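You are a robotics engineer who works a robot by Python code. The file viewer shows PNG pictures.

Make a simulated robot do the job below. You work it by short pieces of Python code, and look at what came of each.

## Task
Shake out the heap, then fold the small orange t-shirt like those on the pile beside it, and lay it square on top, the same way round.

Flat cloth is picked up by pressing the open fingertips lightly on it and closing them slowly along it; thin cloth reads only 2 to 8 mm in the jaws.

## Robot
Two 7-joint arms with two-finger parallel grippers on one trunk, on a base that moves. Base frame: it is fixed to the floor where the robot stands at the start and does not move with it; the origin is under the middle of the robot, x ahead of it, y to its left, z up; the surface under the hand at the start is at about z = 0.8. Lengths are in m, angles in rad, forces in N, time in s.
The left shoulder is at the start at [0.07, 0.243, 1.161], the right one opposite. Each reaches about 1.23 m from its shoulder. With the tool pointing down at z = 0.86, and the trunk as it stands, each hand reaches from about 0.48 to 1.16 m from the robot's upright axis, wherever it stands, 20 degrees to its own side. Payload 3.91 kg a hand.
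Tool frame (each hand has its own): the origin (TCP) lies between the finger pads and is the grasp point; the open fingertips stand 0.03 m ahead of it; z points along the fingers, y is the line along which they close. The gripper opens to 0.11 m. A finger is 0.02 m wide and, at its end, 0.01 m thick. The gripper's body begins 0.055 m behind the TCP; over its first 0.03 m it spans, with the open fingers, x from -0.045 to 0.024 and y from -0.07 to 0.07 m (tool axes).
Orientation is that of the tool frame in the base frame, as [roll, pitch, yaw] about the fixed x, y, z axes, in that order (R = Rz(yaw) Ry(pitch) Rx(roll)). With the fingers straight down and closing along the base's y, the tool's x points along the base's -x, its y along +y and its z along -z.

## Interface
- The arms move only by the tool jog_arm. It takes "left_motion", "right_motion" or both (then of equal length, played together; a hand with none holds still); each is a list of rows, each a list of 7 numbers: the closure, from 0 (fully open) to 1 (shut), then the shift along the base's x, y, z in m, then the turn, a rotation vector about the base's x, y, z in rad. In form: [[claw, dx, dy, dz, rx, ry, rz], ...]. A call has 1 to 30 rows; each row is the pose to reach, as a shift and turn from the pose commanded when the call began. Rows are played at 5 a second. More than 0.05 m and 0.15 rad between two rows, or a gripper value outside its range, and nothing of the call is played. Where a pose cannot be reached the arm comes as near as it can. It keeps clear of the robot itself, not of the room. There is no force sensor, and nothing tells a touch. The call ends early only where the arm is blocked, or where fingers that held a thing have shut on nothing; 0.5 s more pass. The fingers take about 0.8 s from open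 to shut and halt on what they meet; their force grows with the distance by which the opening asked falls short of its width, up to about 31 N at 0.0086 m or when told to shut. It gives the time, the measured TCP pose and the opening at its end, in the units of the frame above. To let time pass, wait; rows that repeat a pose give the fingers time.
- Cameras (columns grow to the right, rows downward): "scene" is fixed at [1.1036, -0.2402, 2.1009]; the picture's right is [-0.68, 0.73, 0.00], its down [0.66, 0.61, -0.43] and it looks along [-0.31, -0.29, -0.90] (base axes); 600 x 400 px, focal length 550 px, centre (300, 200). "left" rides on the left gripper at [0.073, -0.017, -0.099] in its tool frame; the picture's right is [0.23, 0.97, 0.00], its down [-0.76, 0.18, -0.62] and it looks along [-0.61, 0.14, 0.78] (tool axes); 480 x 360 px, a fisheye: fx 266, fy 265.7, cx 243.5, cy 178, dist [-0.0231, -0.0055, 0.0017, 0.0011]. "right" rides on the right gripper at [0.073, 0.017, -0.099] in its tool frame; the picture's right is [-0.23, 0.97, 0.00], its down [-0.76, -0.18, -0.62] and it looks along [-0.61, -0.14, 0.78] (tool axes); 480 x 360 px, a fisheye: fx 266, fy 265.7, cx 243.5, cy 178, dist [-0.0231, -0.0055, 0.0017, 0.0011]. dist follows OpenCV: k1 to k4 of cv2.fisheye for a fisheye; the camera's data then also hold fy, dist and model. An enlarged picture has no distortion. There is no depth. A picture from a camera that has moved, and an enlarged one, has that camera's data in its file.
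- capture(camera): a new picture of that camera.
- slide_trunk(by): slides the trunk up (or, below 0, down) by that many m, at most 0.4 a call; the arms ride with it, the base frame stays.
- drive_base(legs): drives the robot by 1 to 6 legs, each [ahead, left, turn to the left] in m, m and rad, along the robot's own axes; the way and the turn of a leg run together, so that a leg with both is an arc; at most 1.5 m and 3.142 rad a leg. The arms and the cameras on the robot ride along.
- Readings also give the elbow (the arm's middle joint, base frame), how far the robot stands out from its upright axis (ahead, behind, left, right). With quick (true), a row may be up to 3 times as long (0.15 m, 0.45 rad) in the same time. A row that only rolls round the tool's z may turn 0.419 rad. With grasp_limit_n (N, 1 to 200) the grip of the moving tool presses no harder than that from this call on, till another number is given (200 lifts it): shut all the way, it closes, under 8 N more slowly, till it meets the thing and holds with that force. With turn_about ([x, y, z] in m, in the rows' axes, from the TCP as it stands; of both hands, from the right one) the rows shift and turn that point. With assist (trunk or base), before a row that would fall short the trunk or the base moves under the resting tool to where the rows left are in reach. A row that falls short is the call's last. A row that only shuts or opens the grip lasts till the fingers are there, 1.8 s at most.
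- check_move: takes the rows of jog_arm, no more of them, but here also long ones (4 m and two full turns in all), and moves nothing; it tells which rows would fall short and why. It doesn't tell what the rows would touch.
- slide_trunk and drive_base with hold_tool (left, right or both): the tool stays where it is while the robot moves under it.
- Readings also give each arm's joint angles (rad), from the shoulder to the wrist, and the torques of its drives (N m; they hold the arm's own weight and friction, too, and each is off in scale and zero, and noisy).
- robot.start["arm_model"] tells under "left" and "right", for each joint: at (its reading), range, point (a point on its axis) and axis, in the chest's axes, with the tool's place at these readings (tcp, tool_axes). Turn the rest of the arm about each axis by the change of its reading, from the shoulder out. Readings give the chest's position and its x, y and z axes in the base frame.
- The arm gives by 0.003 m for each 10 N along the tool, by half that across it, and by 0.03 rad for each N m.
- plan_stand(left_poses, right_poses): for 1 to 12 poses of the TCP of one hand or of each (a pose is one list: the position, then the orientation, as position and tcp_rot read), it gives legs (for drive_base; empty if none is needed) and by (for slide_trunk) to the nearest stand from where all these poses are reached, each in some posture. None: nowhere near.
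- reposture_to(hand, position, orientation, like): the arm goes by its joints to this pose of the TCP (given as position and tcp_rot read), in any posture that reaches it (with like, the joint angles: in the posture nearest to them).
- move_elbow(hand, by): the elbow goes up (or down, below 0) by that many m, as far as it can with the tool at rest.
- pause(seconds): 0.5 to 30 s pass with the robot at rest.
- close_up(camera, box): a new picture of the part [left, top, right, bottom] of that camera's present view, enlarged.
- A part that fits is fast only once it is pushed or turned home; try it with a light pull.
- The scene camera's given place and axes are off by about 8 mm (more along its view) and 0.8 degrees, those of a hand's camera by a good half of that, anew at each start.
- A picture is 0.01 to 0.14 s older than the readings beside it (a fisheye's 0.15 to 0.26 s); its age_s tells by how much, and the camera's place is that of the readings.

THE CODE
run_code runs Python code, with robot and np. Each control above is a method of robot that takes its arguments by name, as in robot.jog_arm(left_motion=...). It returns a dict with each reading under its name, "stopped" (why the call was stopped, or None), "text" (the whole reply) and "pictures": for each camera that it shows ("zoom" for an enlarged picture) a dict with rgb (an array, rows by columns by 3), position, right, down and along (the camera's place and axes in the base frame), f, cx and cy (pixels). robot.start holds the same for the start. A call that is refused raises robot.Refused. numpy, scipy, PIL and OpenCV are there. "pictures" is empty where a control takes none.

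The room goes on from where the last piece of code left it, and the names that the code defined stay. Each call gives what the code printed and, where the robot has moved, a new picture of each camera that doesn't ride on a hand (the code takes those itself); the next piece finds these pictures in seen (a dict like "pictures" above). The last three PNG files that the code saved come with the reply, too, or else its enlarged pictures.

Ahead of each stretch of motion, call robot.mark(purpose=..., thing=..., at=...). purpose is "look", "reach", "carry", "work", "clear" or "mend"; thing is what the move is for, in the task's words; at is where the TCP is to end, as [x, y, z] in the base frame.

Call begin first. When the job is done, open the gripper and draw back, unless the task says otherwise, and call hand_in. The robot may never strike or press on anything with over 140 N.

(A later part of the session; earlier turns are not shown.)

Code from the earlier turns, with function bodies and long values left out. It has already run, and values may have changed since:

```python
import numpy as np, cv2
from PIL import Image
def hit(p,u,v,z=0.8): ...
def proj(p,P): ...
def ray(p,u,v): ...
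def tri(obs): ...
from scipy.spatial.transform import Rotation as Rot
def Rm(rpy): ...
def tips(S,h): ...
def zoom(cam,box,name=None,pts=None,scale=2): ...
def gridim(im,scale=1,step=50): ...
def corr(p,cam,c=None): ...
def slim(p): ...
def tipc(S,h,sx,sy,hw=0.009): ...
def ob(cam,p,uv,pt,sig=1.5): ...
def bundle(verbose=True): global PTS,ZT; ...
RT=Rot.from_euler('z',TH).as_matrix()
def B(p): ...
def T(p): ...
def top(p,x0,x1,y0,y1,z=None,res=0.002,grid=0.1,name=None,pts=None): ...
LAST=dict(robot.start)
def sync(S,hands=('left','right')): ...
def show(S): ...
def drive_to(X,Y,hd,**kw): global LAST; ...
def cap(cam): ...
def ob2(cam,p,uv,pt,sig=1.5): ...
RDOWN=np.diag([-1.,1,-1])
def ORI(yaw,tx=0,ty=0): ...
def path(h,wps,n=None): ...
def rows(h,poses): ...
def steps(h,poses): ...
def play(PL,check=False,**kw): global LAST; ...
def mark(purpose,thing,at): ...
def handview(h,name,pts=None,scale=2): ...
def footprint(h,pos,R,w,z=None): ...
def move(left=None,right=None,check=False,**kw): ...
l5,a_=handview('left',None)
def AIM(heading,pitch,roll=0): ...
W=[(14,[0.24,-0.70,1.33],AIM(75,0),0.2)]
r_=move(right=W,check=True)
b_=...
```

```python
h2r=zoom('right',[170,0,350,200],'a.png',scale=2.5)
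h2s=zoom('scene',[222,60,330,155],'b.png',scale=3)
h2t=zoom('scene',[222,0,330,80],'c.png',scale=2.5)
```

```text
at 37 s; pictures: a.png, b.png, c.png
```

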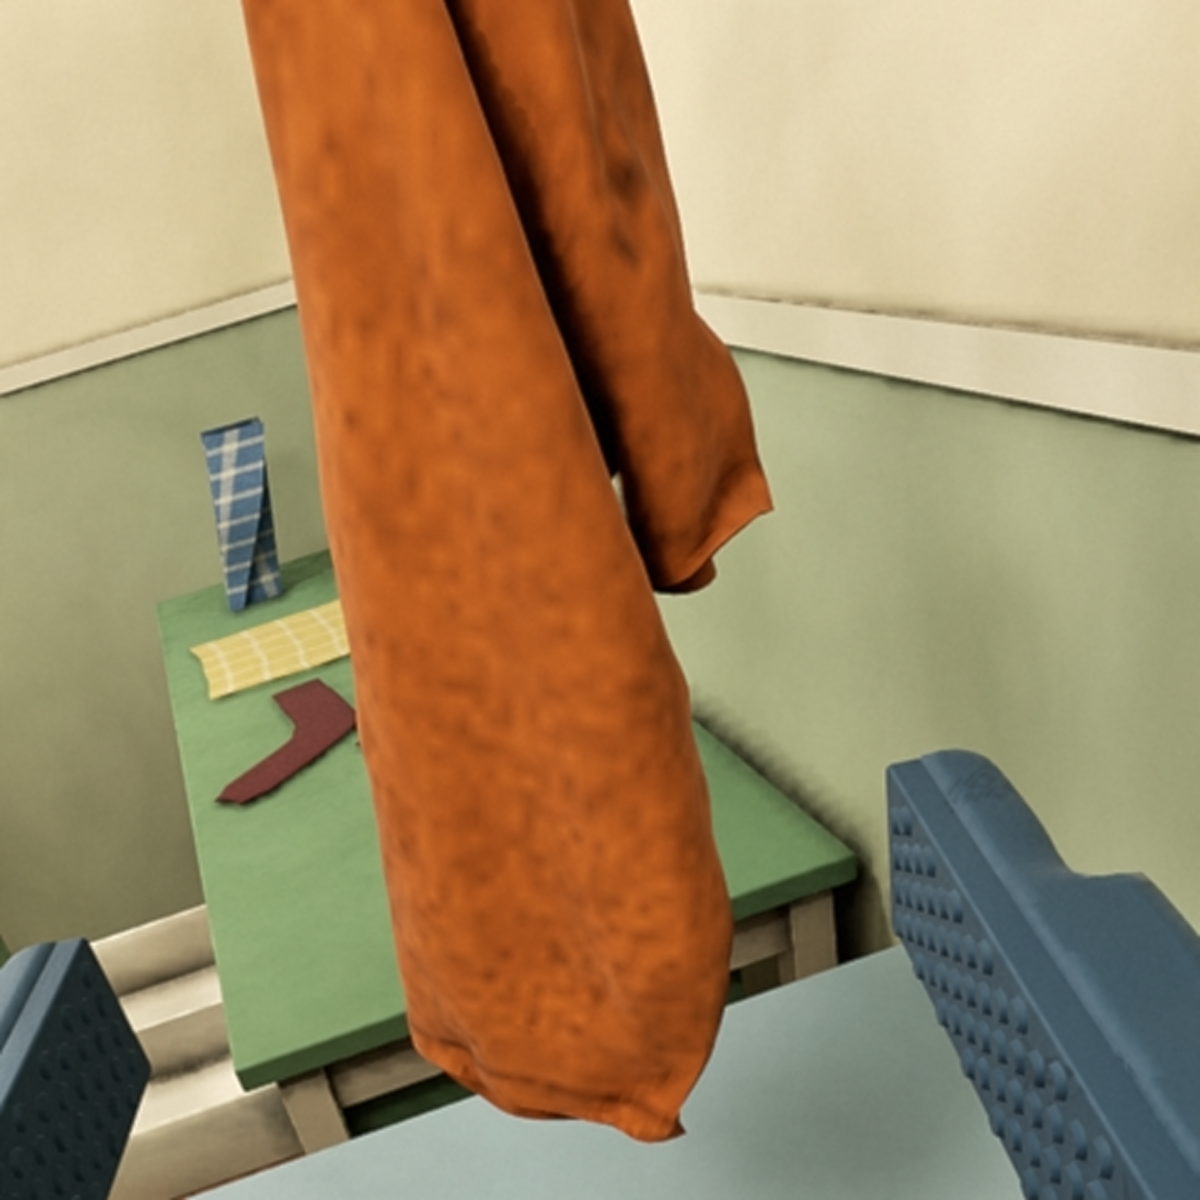

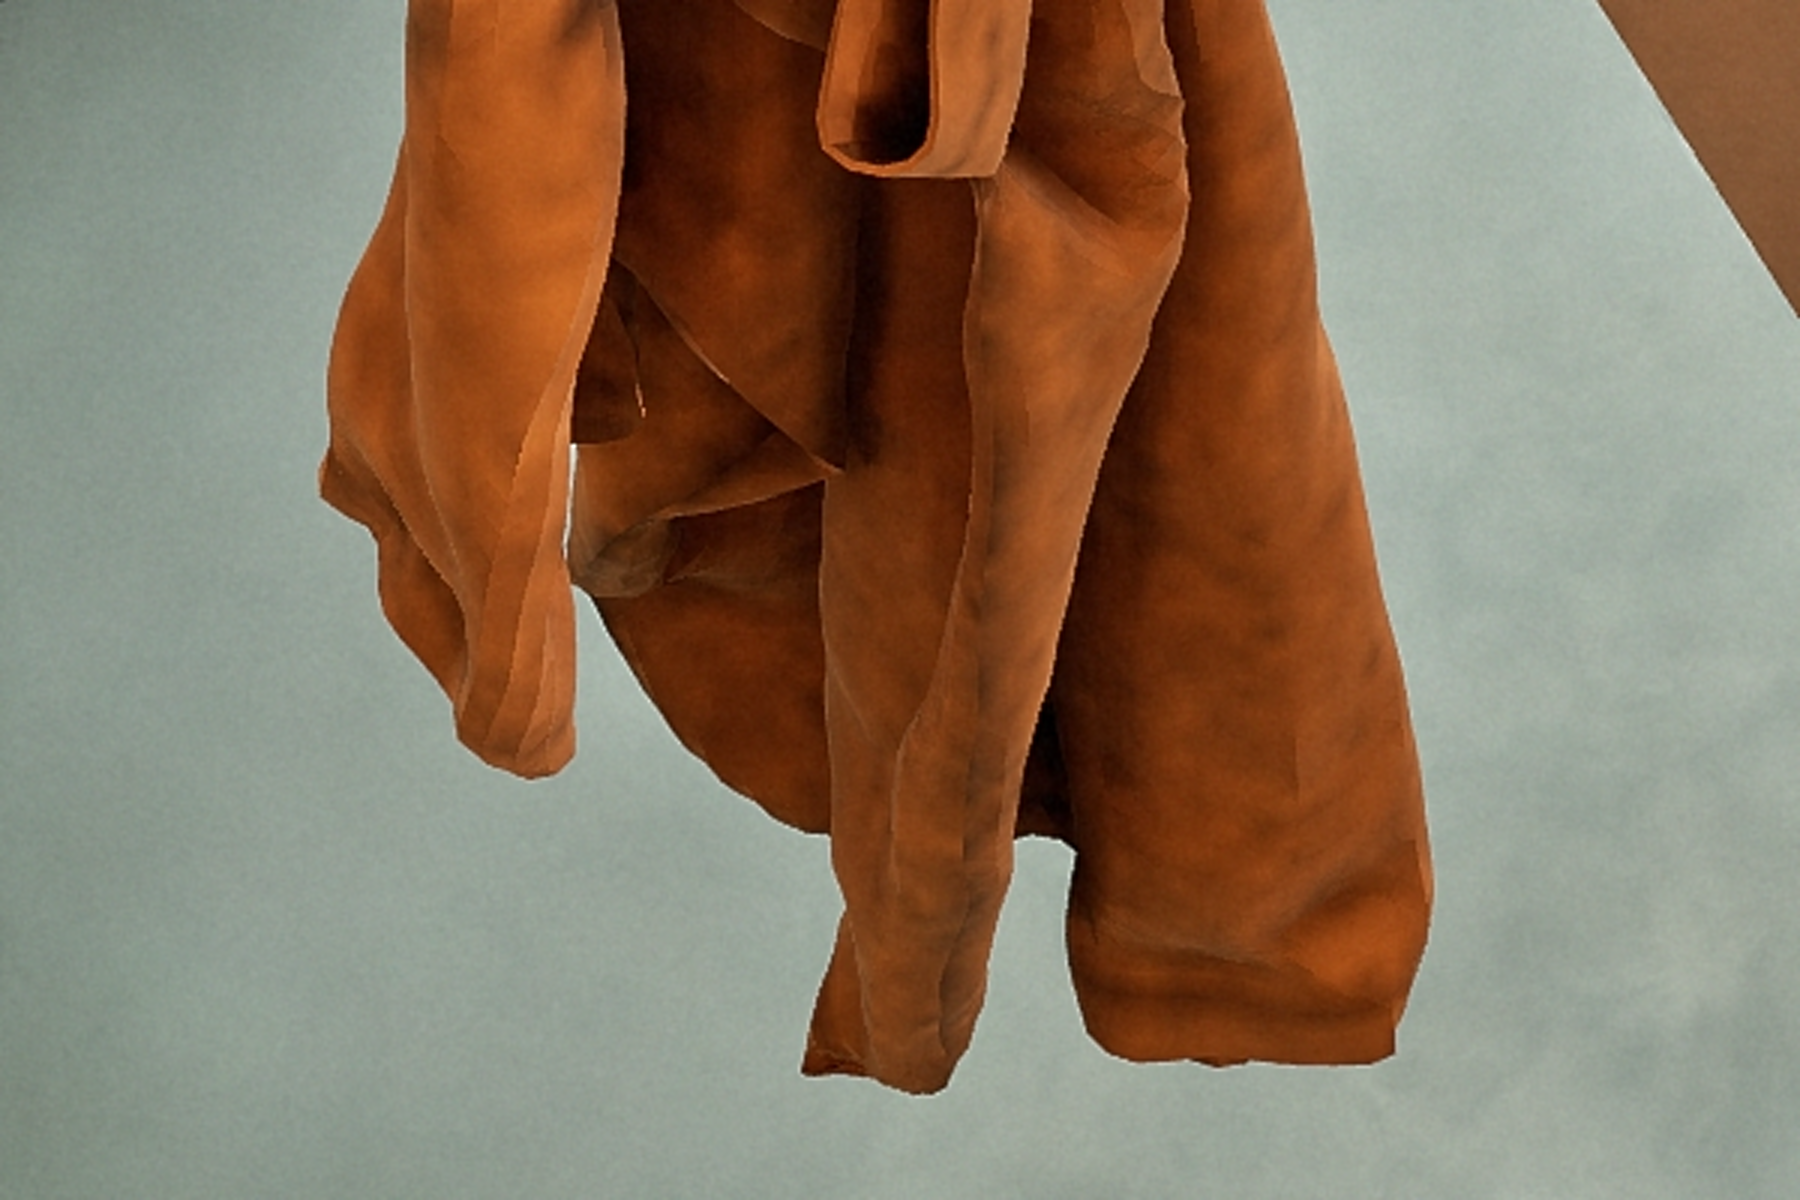

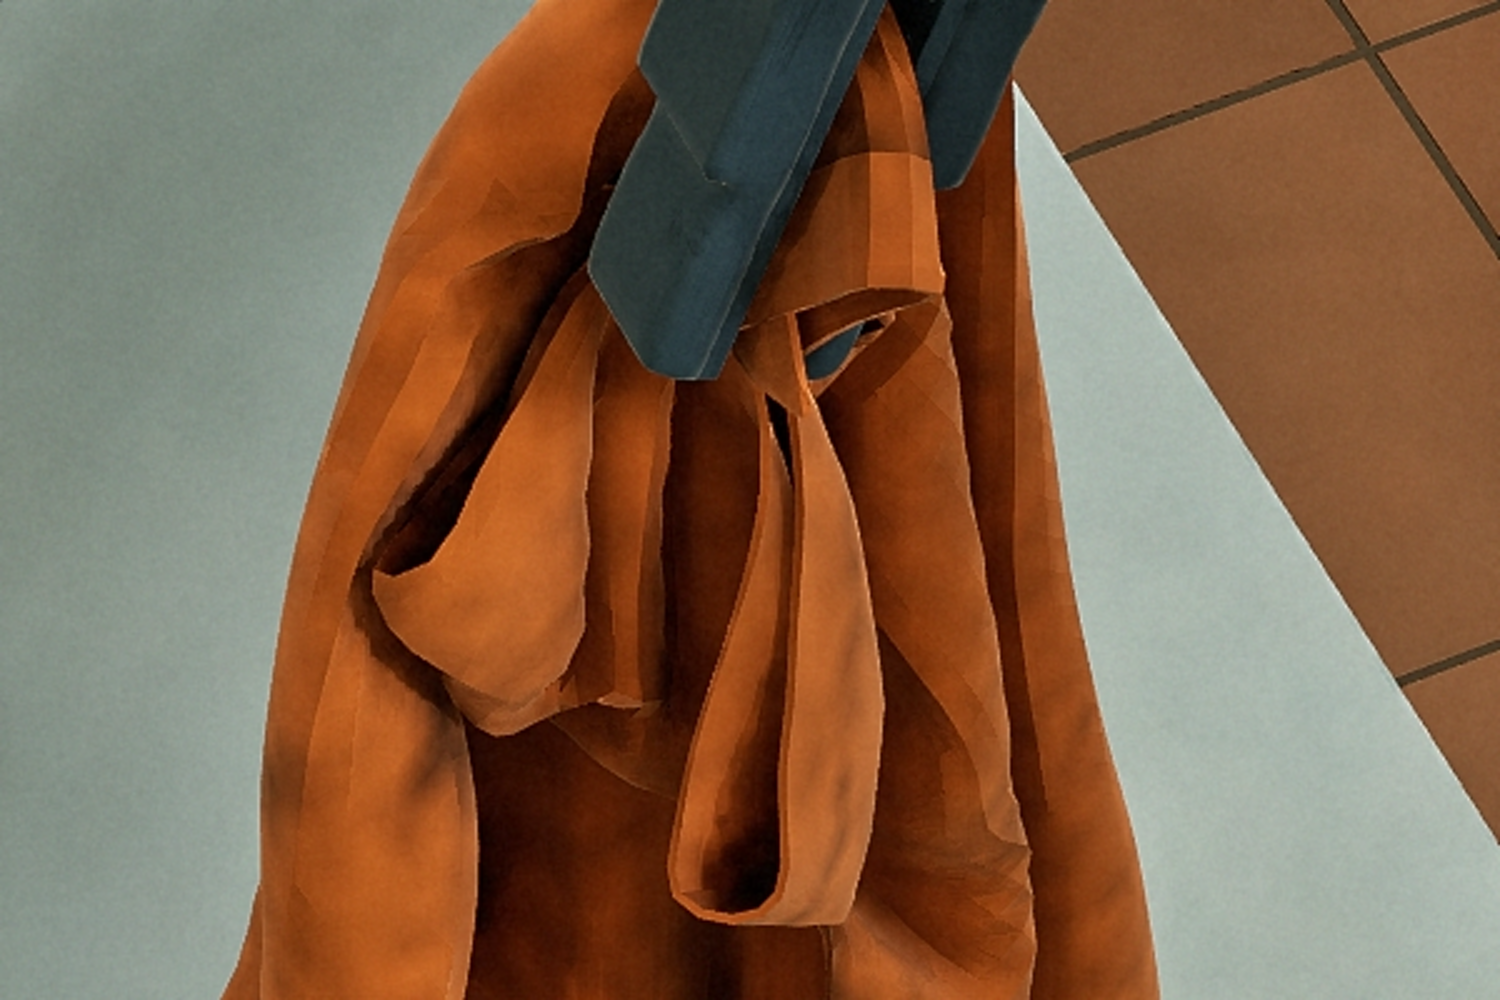

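```python
def tr(*a):
    X,e=tri([(corr(p,c),u/s,v/s) for p,c,s,(u,v) in a]); return T(X).round(3),np.round(e,4)
for nm,a,b in [('A',(773,511),(320,495)),('A2',(690,592),(530,778)),('B',(685,1135),(803,1073)),('B2',(685,1135),(1220,1066)),('C',(415,1045),(1394,1053)),('C2',(660,1140),(930,1092)),('D',(730,930),(600,600)),('E',(520,1115),(1220,1066)),('F',(655,1140),(820,832))]:
    print(nm,tr((h2r,'right',2.5,a),(h2s,'scene',3,b)))
cs=corr(h2t,'scene')
for nm,uv in [('loop',(760,922)),('loop2',(500,735)),('tip',(690,380))]:
    for z in (1.47,1.44,1.41,1.38): print(nm,T(hit(cs,uv[0]/2.5,uv[1]/2.5,z)).round(3))
print(T(tipc(LAST,'left',0,0)))
```

```text
A (array([ 0.414, -0.377,  1.273]), array([0.0011, 0.0011]))
A2 (array([ 0.398, -0.338,  1.242]), array([0.0009, 0.0009]))
B (array([ 0.342, -0.394,  1.035]), array([0.0008, 0.0008]))
B2 (array([ 0.309, -0.375,  1.032]), array([0.038, 0.038]))
C (array([ 0.251, -0.327,  1.08 ]), array([0.0056, 0.0056]))
C2 (array([ 0.327, -0.384,  1.031]), array([0.0063, 0.0063]))
D (array([ 0.36 , -0.425,  1.152]), array([0.0029, 0.0029]))
E (array([ 0.278, -0.356,  1.047]), array([0.0017, 0.0017]))
F (array([ 0.323, -0.421,  1.063]), array([0.0007, 0.0007]))
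loop [ 0.37  -0.247  1.47 ]
loop [ 0.361 -0.269  1.44 ]
loop [ 0.352 -0.291  1.41 ]
loop [ 0.343 -0.313  1.38 ]
loop2 [ 0.386 -0.285  1.47 ]
loop2 [ 0.378 -0.309  1.44 ]
loop2 [ 0.37  -0.332  1.41 ]
loop2 [ 0.361 -0.356  1.38 ]
tip [ 0.344 -0.324  1.47 ]
tip [ 0.333 -0.35   1.44 ]
tip [ 0.323 -0.376  1.41 ]
tip [ 0.313 -0.401  1.38 ]
[ 0.34244037 -0.32695607  1.47381412]
at 37 s; pictures: none, as the robot has not moved
```

```python
def enh(rgb,scale=2):
    g=rgb[...,0].astype(np.float32)*0.6+rgb[...,1].astype(np.float32)*0.9
    g=cv2.GaussianBlur(g,(0,0),0.7); m=cv2.GaussianBlur(g,(0,0),18)
    o=np.clip(128+330*(g-m)/(m+15)+0.3*(m-128),0,255).astype(np.uint8)
    return cv2.resize(o,None,fx=scale,fy=scale,interpolation=cv2.INTER_CUBIC)
z1=zoom('right',[220,130,300,200]); z2=zoom('right',[250,15,320,90])
Image.fromarray(np.hstack([enh(z1['rgb']),enh(z2['rgb'])])).save('a.png')
z3=zoom('scene',[225,85,325,152])
Image.fromarray(enh(z3['rgb'],3)).save('b.png')
z4=zoom('scene',[225,25,325,92])
Image.fromarray(enh(z4['rgb'],3)).save('c.png')
```

```text
at 37 s; pictures: a.png, b.png, c.png
```

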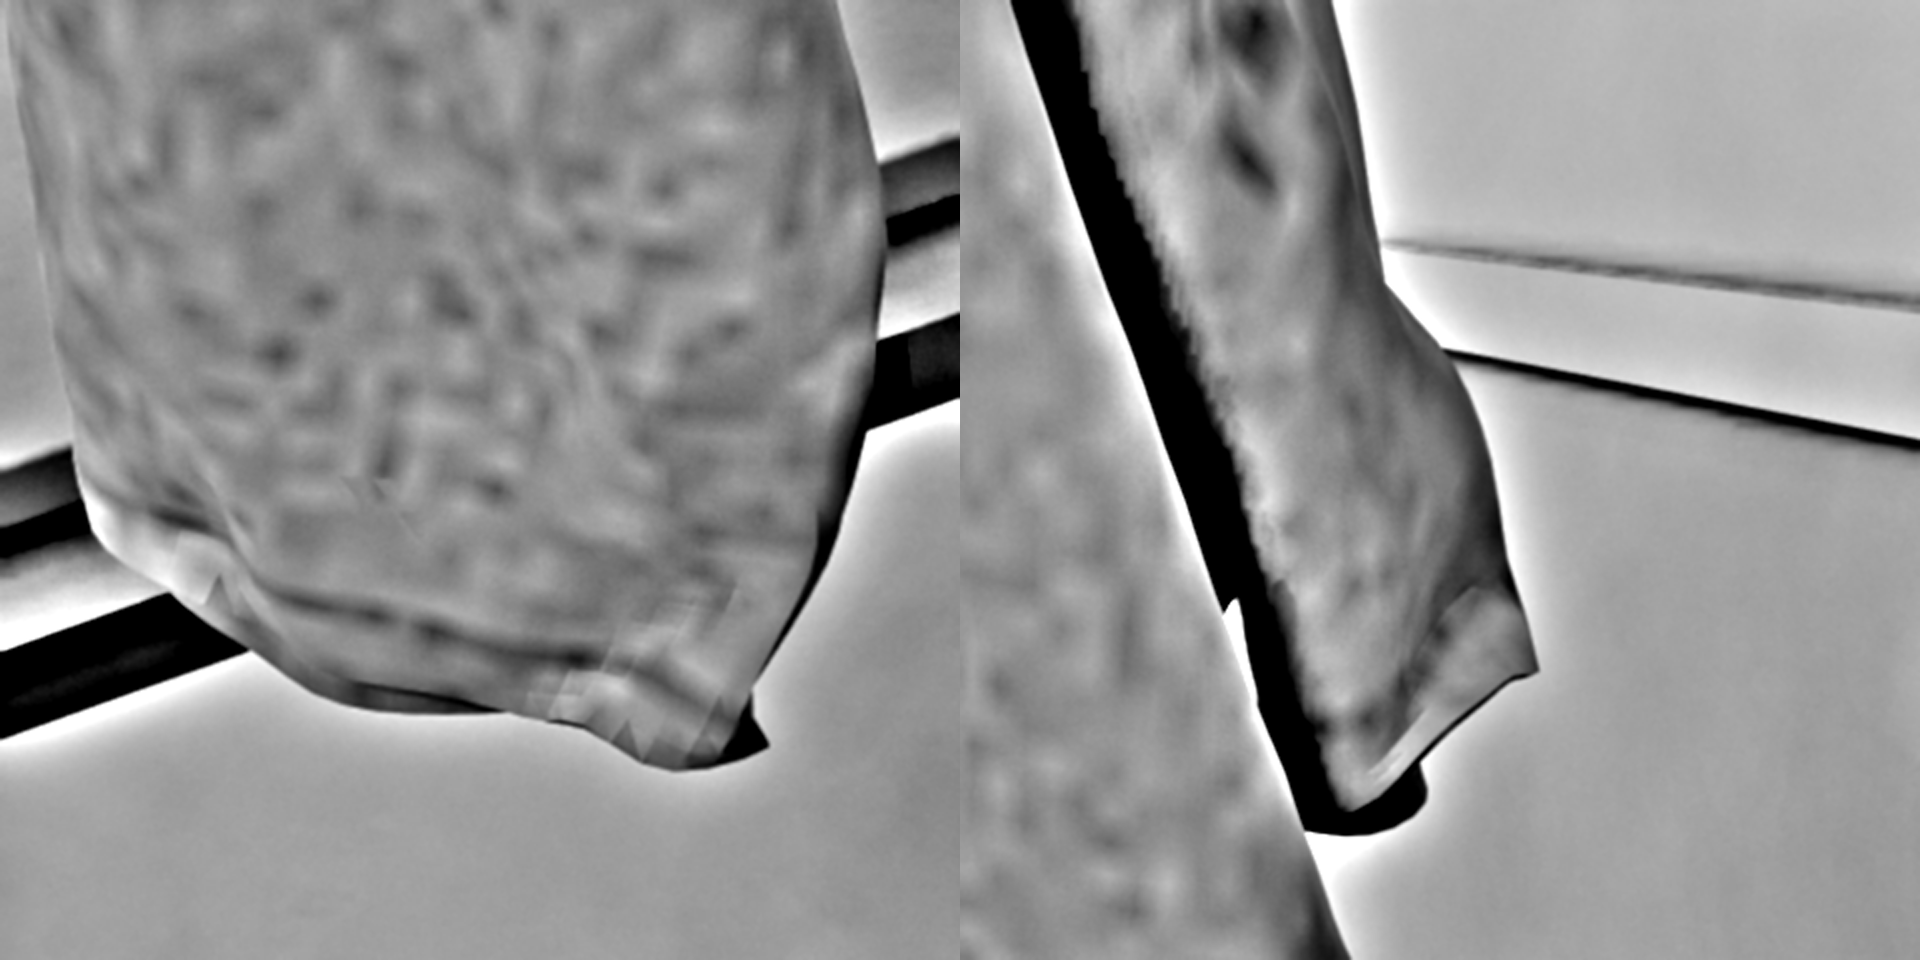

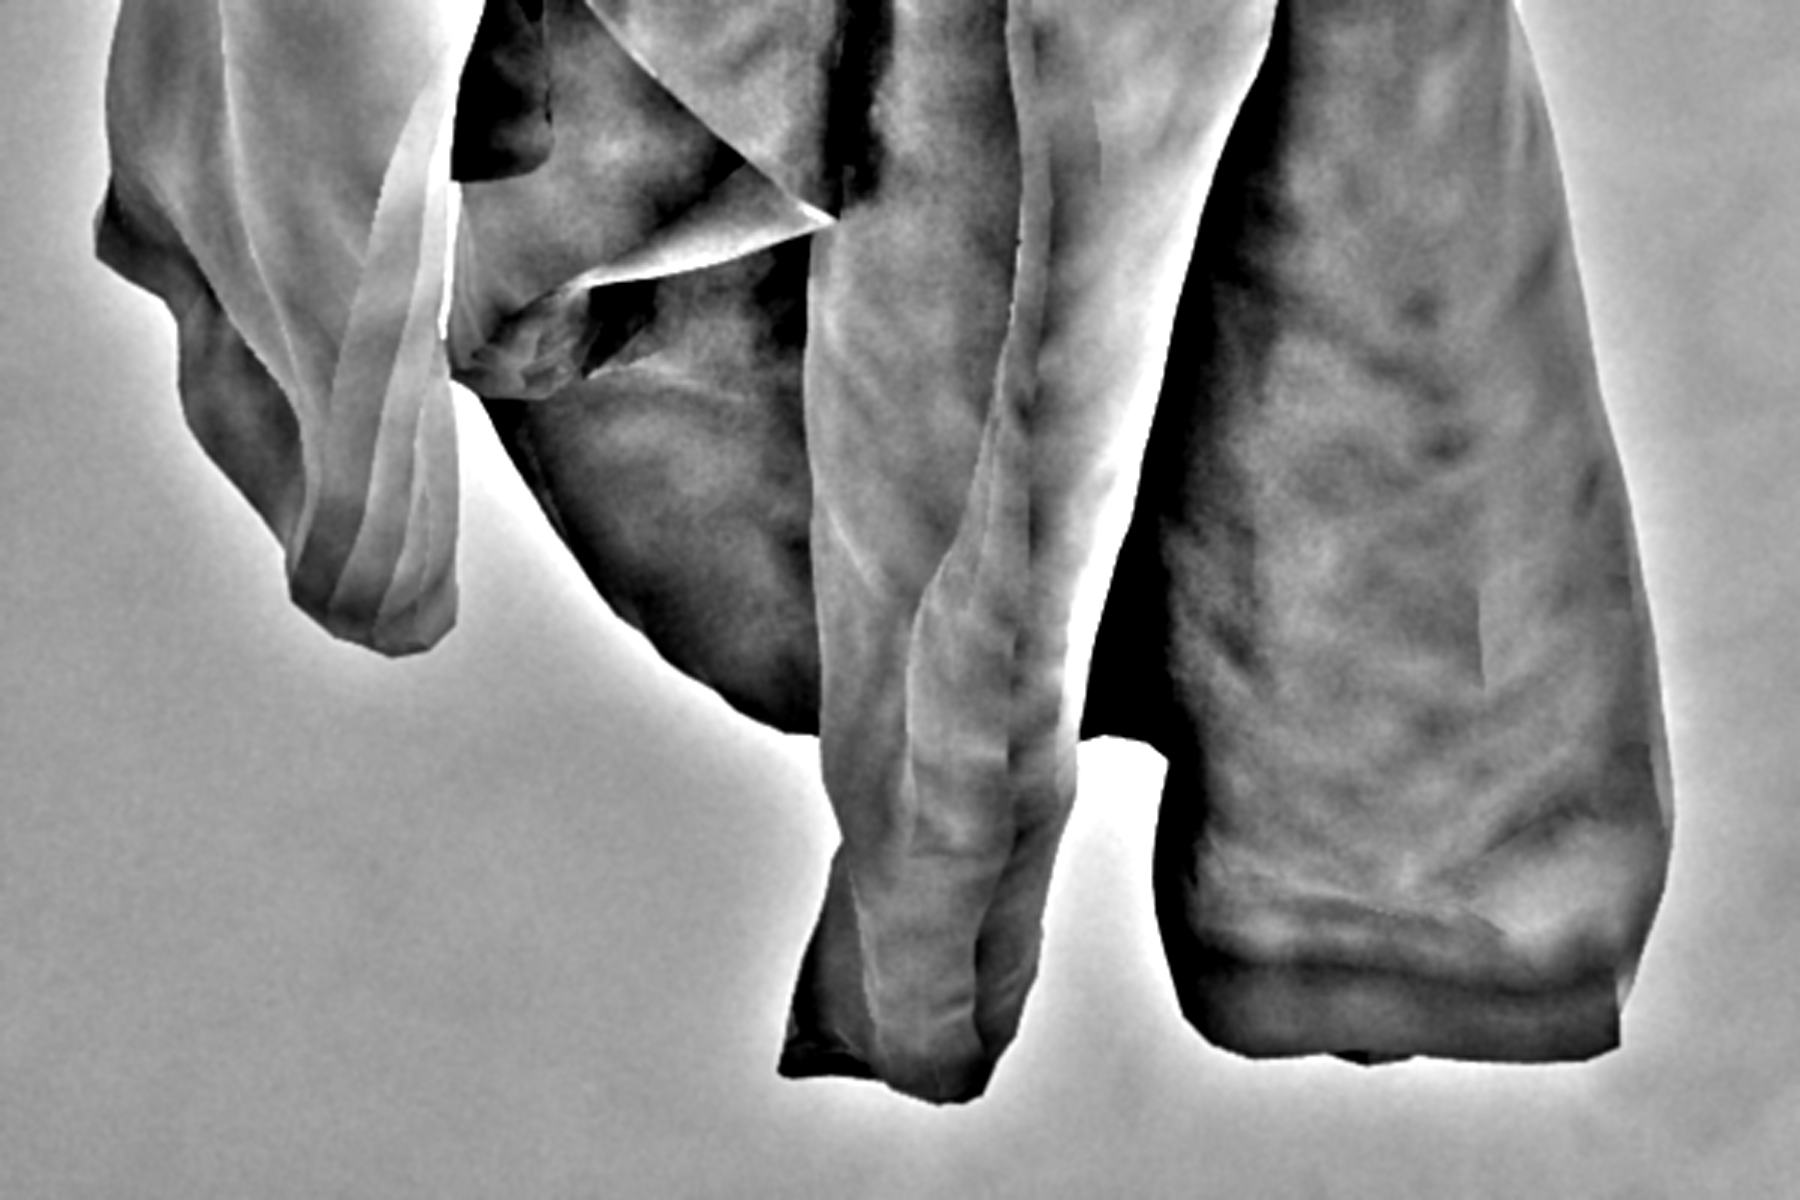

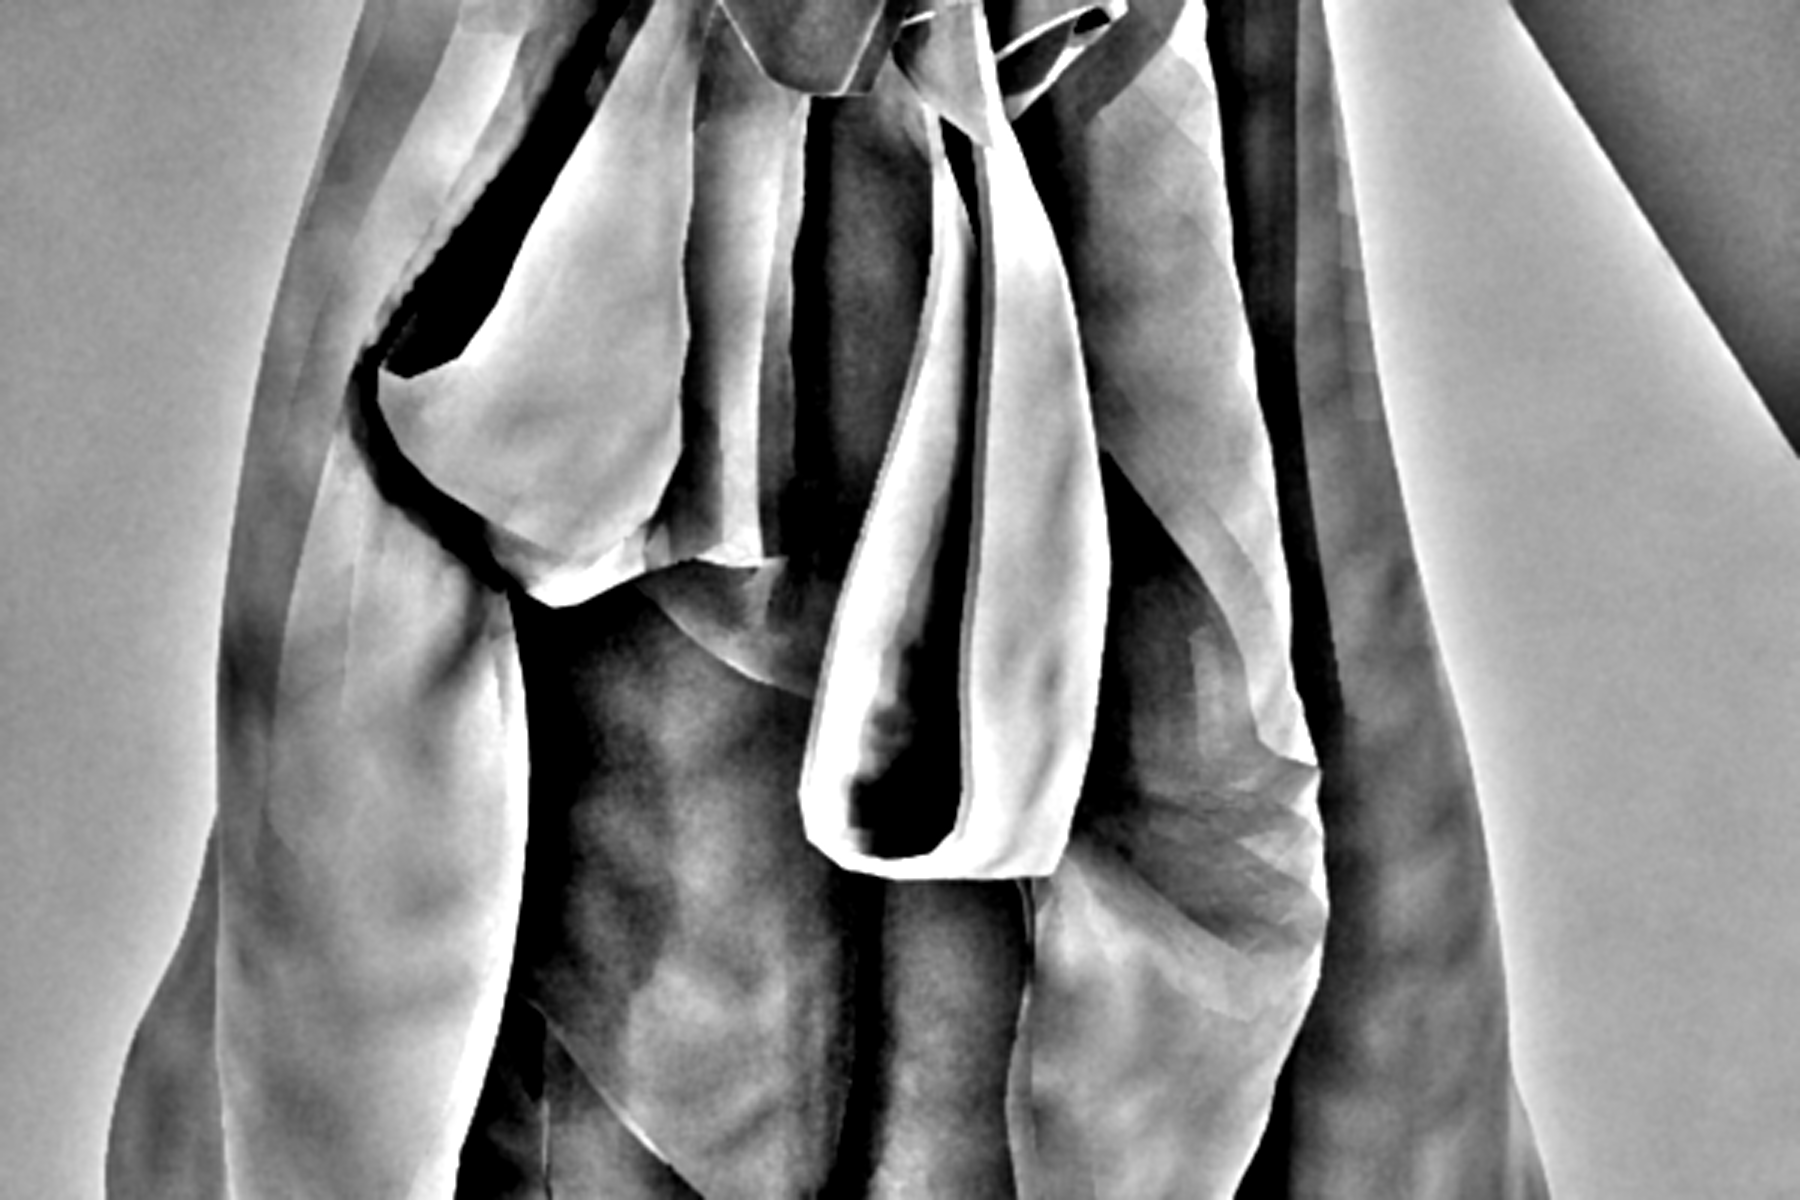

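```python
cr=corr(z1,'right'); cs=corr(z3,'scene')
im=cv2.resize(z3['rgb'],None,fx=3,fy=3,interpolation=cv2.INTER_CUBIC); im=np.clip(im.astype(float)*1.5,0,255).astype(np.uint8)
pts=[(90,530),(200,610),(350,700),(520,712),(680,770),(768,746),(885,230)]
cols=[(255,0,0),(0,255,0),(0,0,255),(255,255,0),(255,0,255),(0,255,255),(255,255,255)]
for (u,v),c in zip(pts,cols):
    zs_=np.arange(0.96,1.2,0.01); Q=np.array([hit(cr,u/2,v/2,z) for z in zs_]); q=(proj(cs,Q)*3).astype(int)
    cv2.polylines(im,[q],False,c,1)
    for i in range(0,len(q),2):
        t=T(Q[i]); cv2.circle(im,tuple(q[i]),3,c,-1); cv2.putText(im,'%.0f,%.0f,%.0f'%(t[0]*1000,-t[1]*1000,t[2]*100),(q[i][0]+4,q[i][1]),0,0.45,c,1)
Image.fromarray(im).save('a.png')
```

```text
at 37 s; pictures: a.png
```

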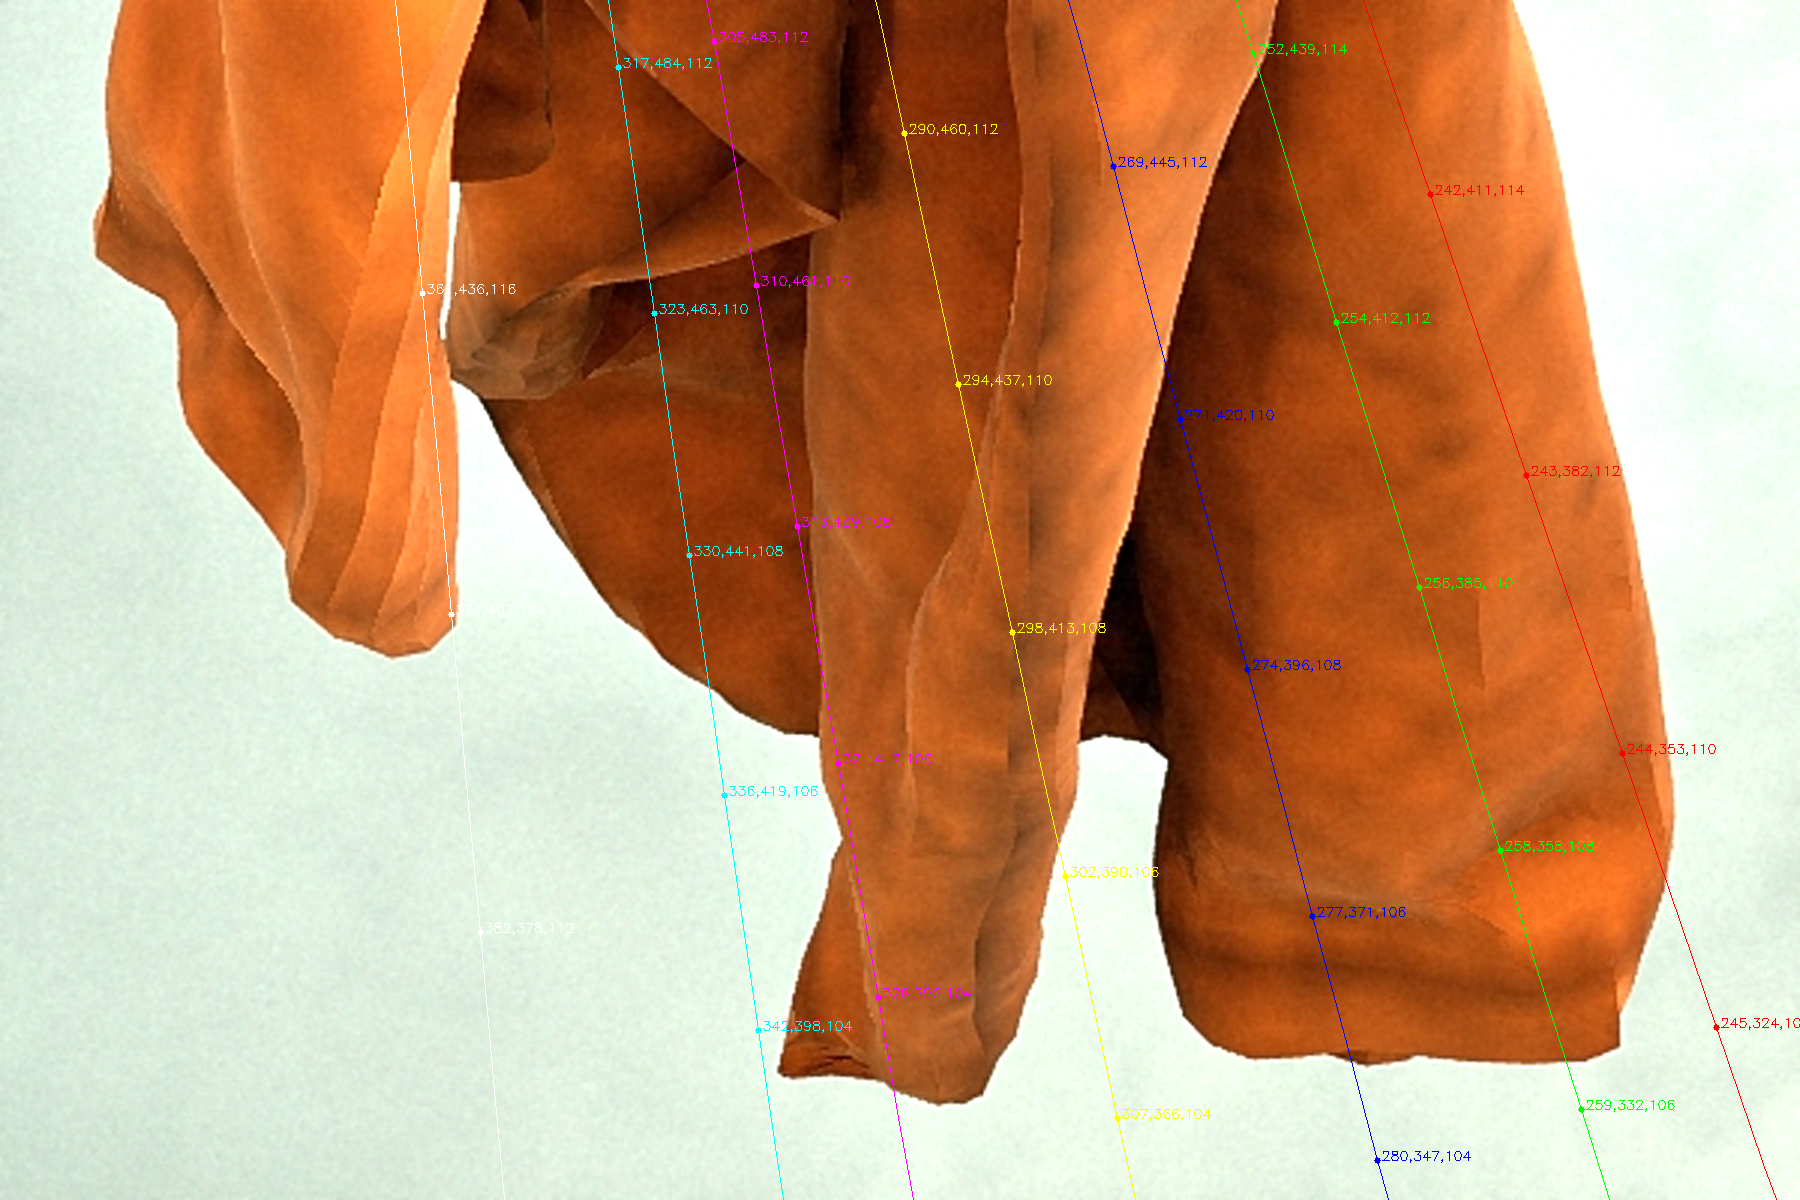

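```python
WR=[(12,[0.285,-0.55,1.04],AIM(80,-25),0.2)]; WL=[(12,[0.33,-0.33,1.58],None,None)]
r_=move(left=WL,right=WR,check=True)
if 'every row' in r_['text']:
    mark('reach','hem corner of the orange t-shirt',[0.285,-0.55,1.04])
    move(left=WL,right=WR)
    r7,b_=handview('right','b.png')
```

```text
left rows 12 max step 0.010 m 0.000 rad
right rows 12 max step 0.039 m 0.053 rad
every row is in reach
left rows 12 max step 0.010 m 0.000 rad
right rows 12 max step 0.039 m 0.053 rad
left T [ 0.3288 -0.327   1.5817] w 0.0061 err [-0.0001  0.0033  0.0017] elbowT [-0.01  0.04  1.52] q [ 2.39  0.49 -1.59  1.39 -1.27  1.78 -0.65]
right T [ 0.283  -0.5486  1.0418] w 0.088 err [-0.0014  0.002   0.0018] elbowT [ 0.04 -1.03  1.3 ] q [-1.15  2.36  0.6   2.01  1.28  1.19 -2.9 ]
stopped None clock 40.5 chest z 1.1597
at 41 s; pictures: scene, b.png
```

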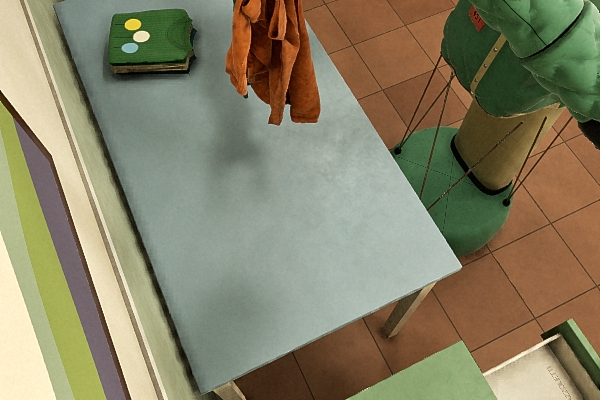

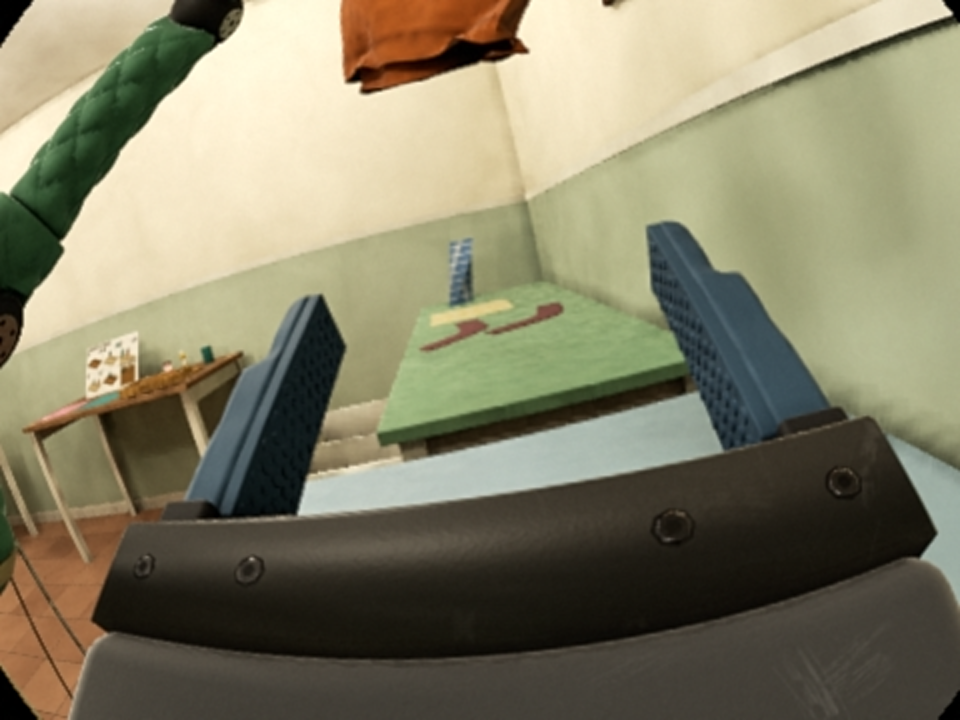

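```python
def bright(z,name,scale=3,g=1.5):
    im=cv2.resize(z['rgb'],None,fx=scale,fy=scale,interpolation=cv2.INTER_CUBIC); im=(255*np.clip(im/255.*g,0,1)**0.8).astype(np.uint8)
    if name: Image.fromarray(im).save(name)
    return im
z5=zoom('right',[160,0,280,60]); bright(z5,'a.png',3,1.1)
z6=zoom('right',[200,0,320,60]); bright(z6,'c.png',2,1.1)
z7=zoom('scene',[222,62,325,130]); bright(z7,'b.png',3,1.2);
```

```text
at 43 s; pictures: a.png, c.png, b.png
```

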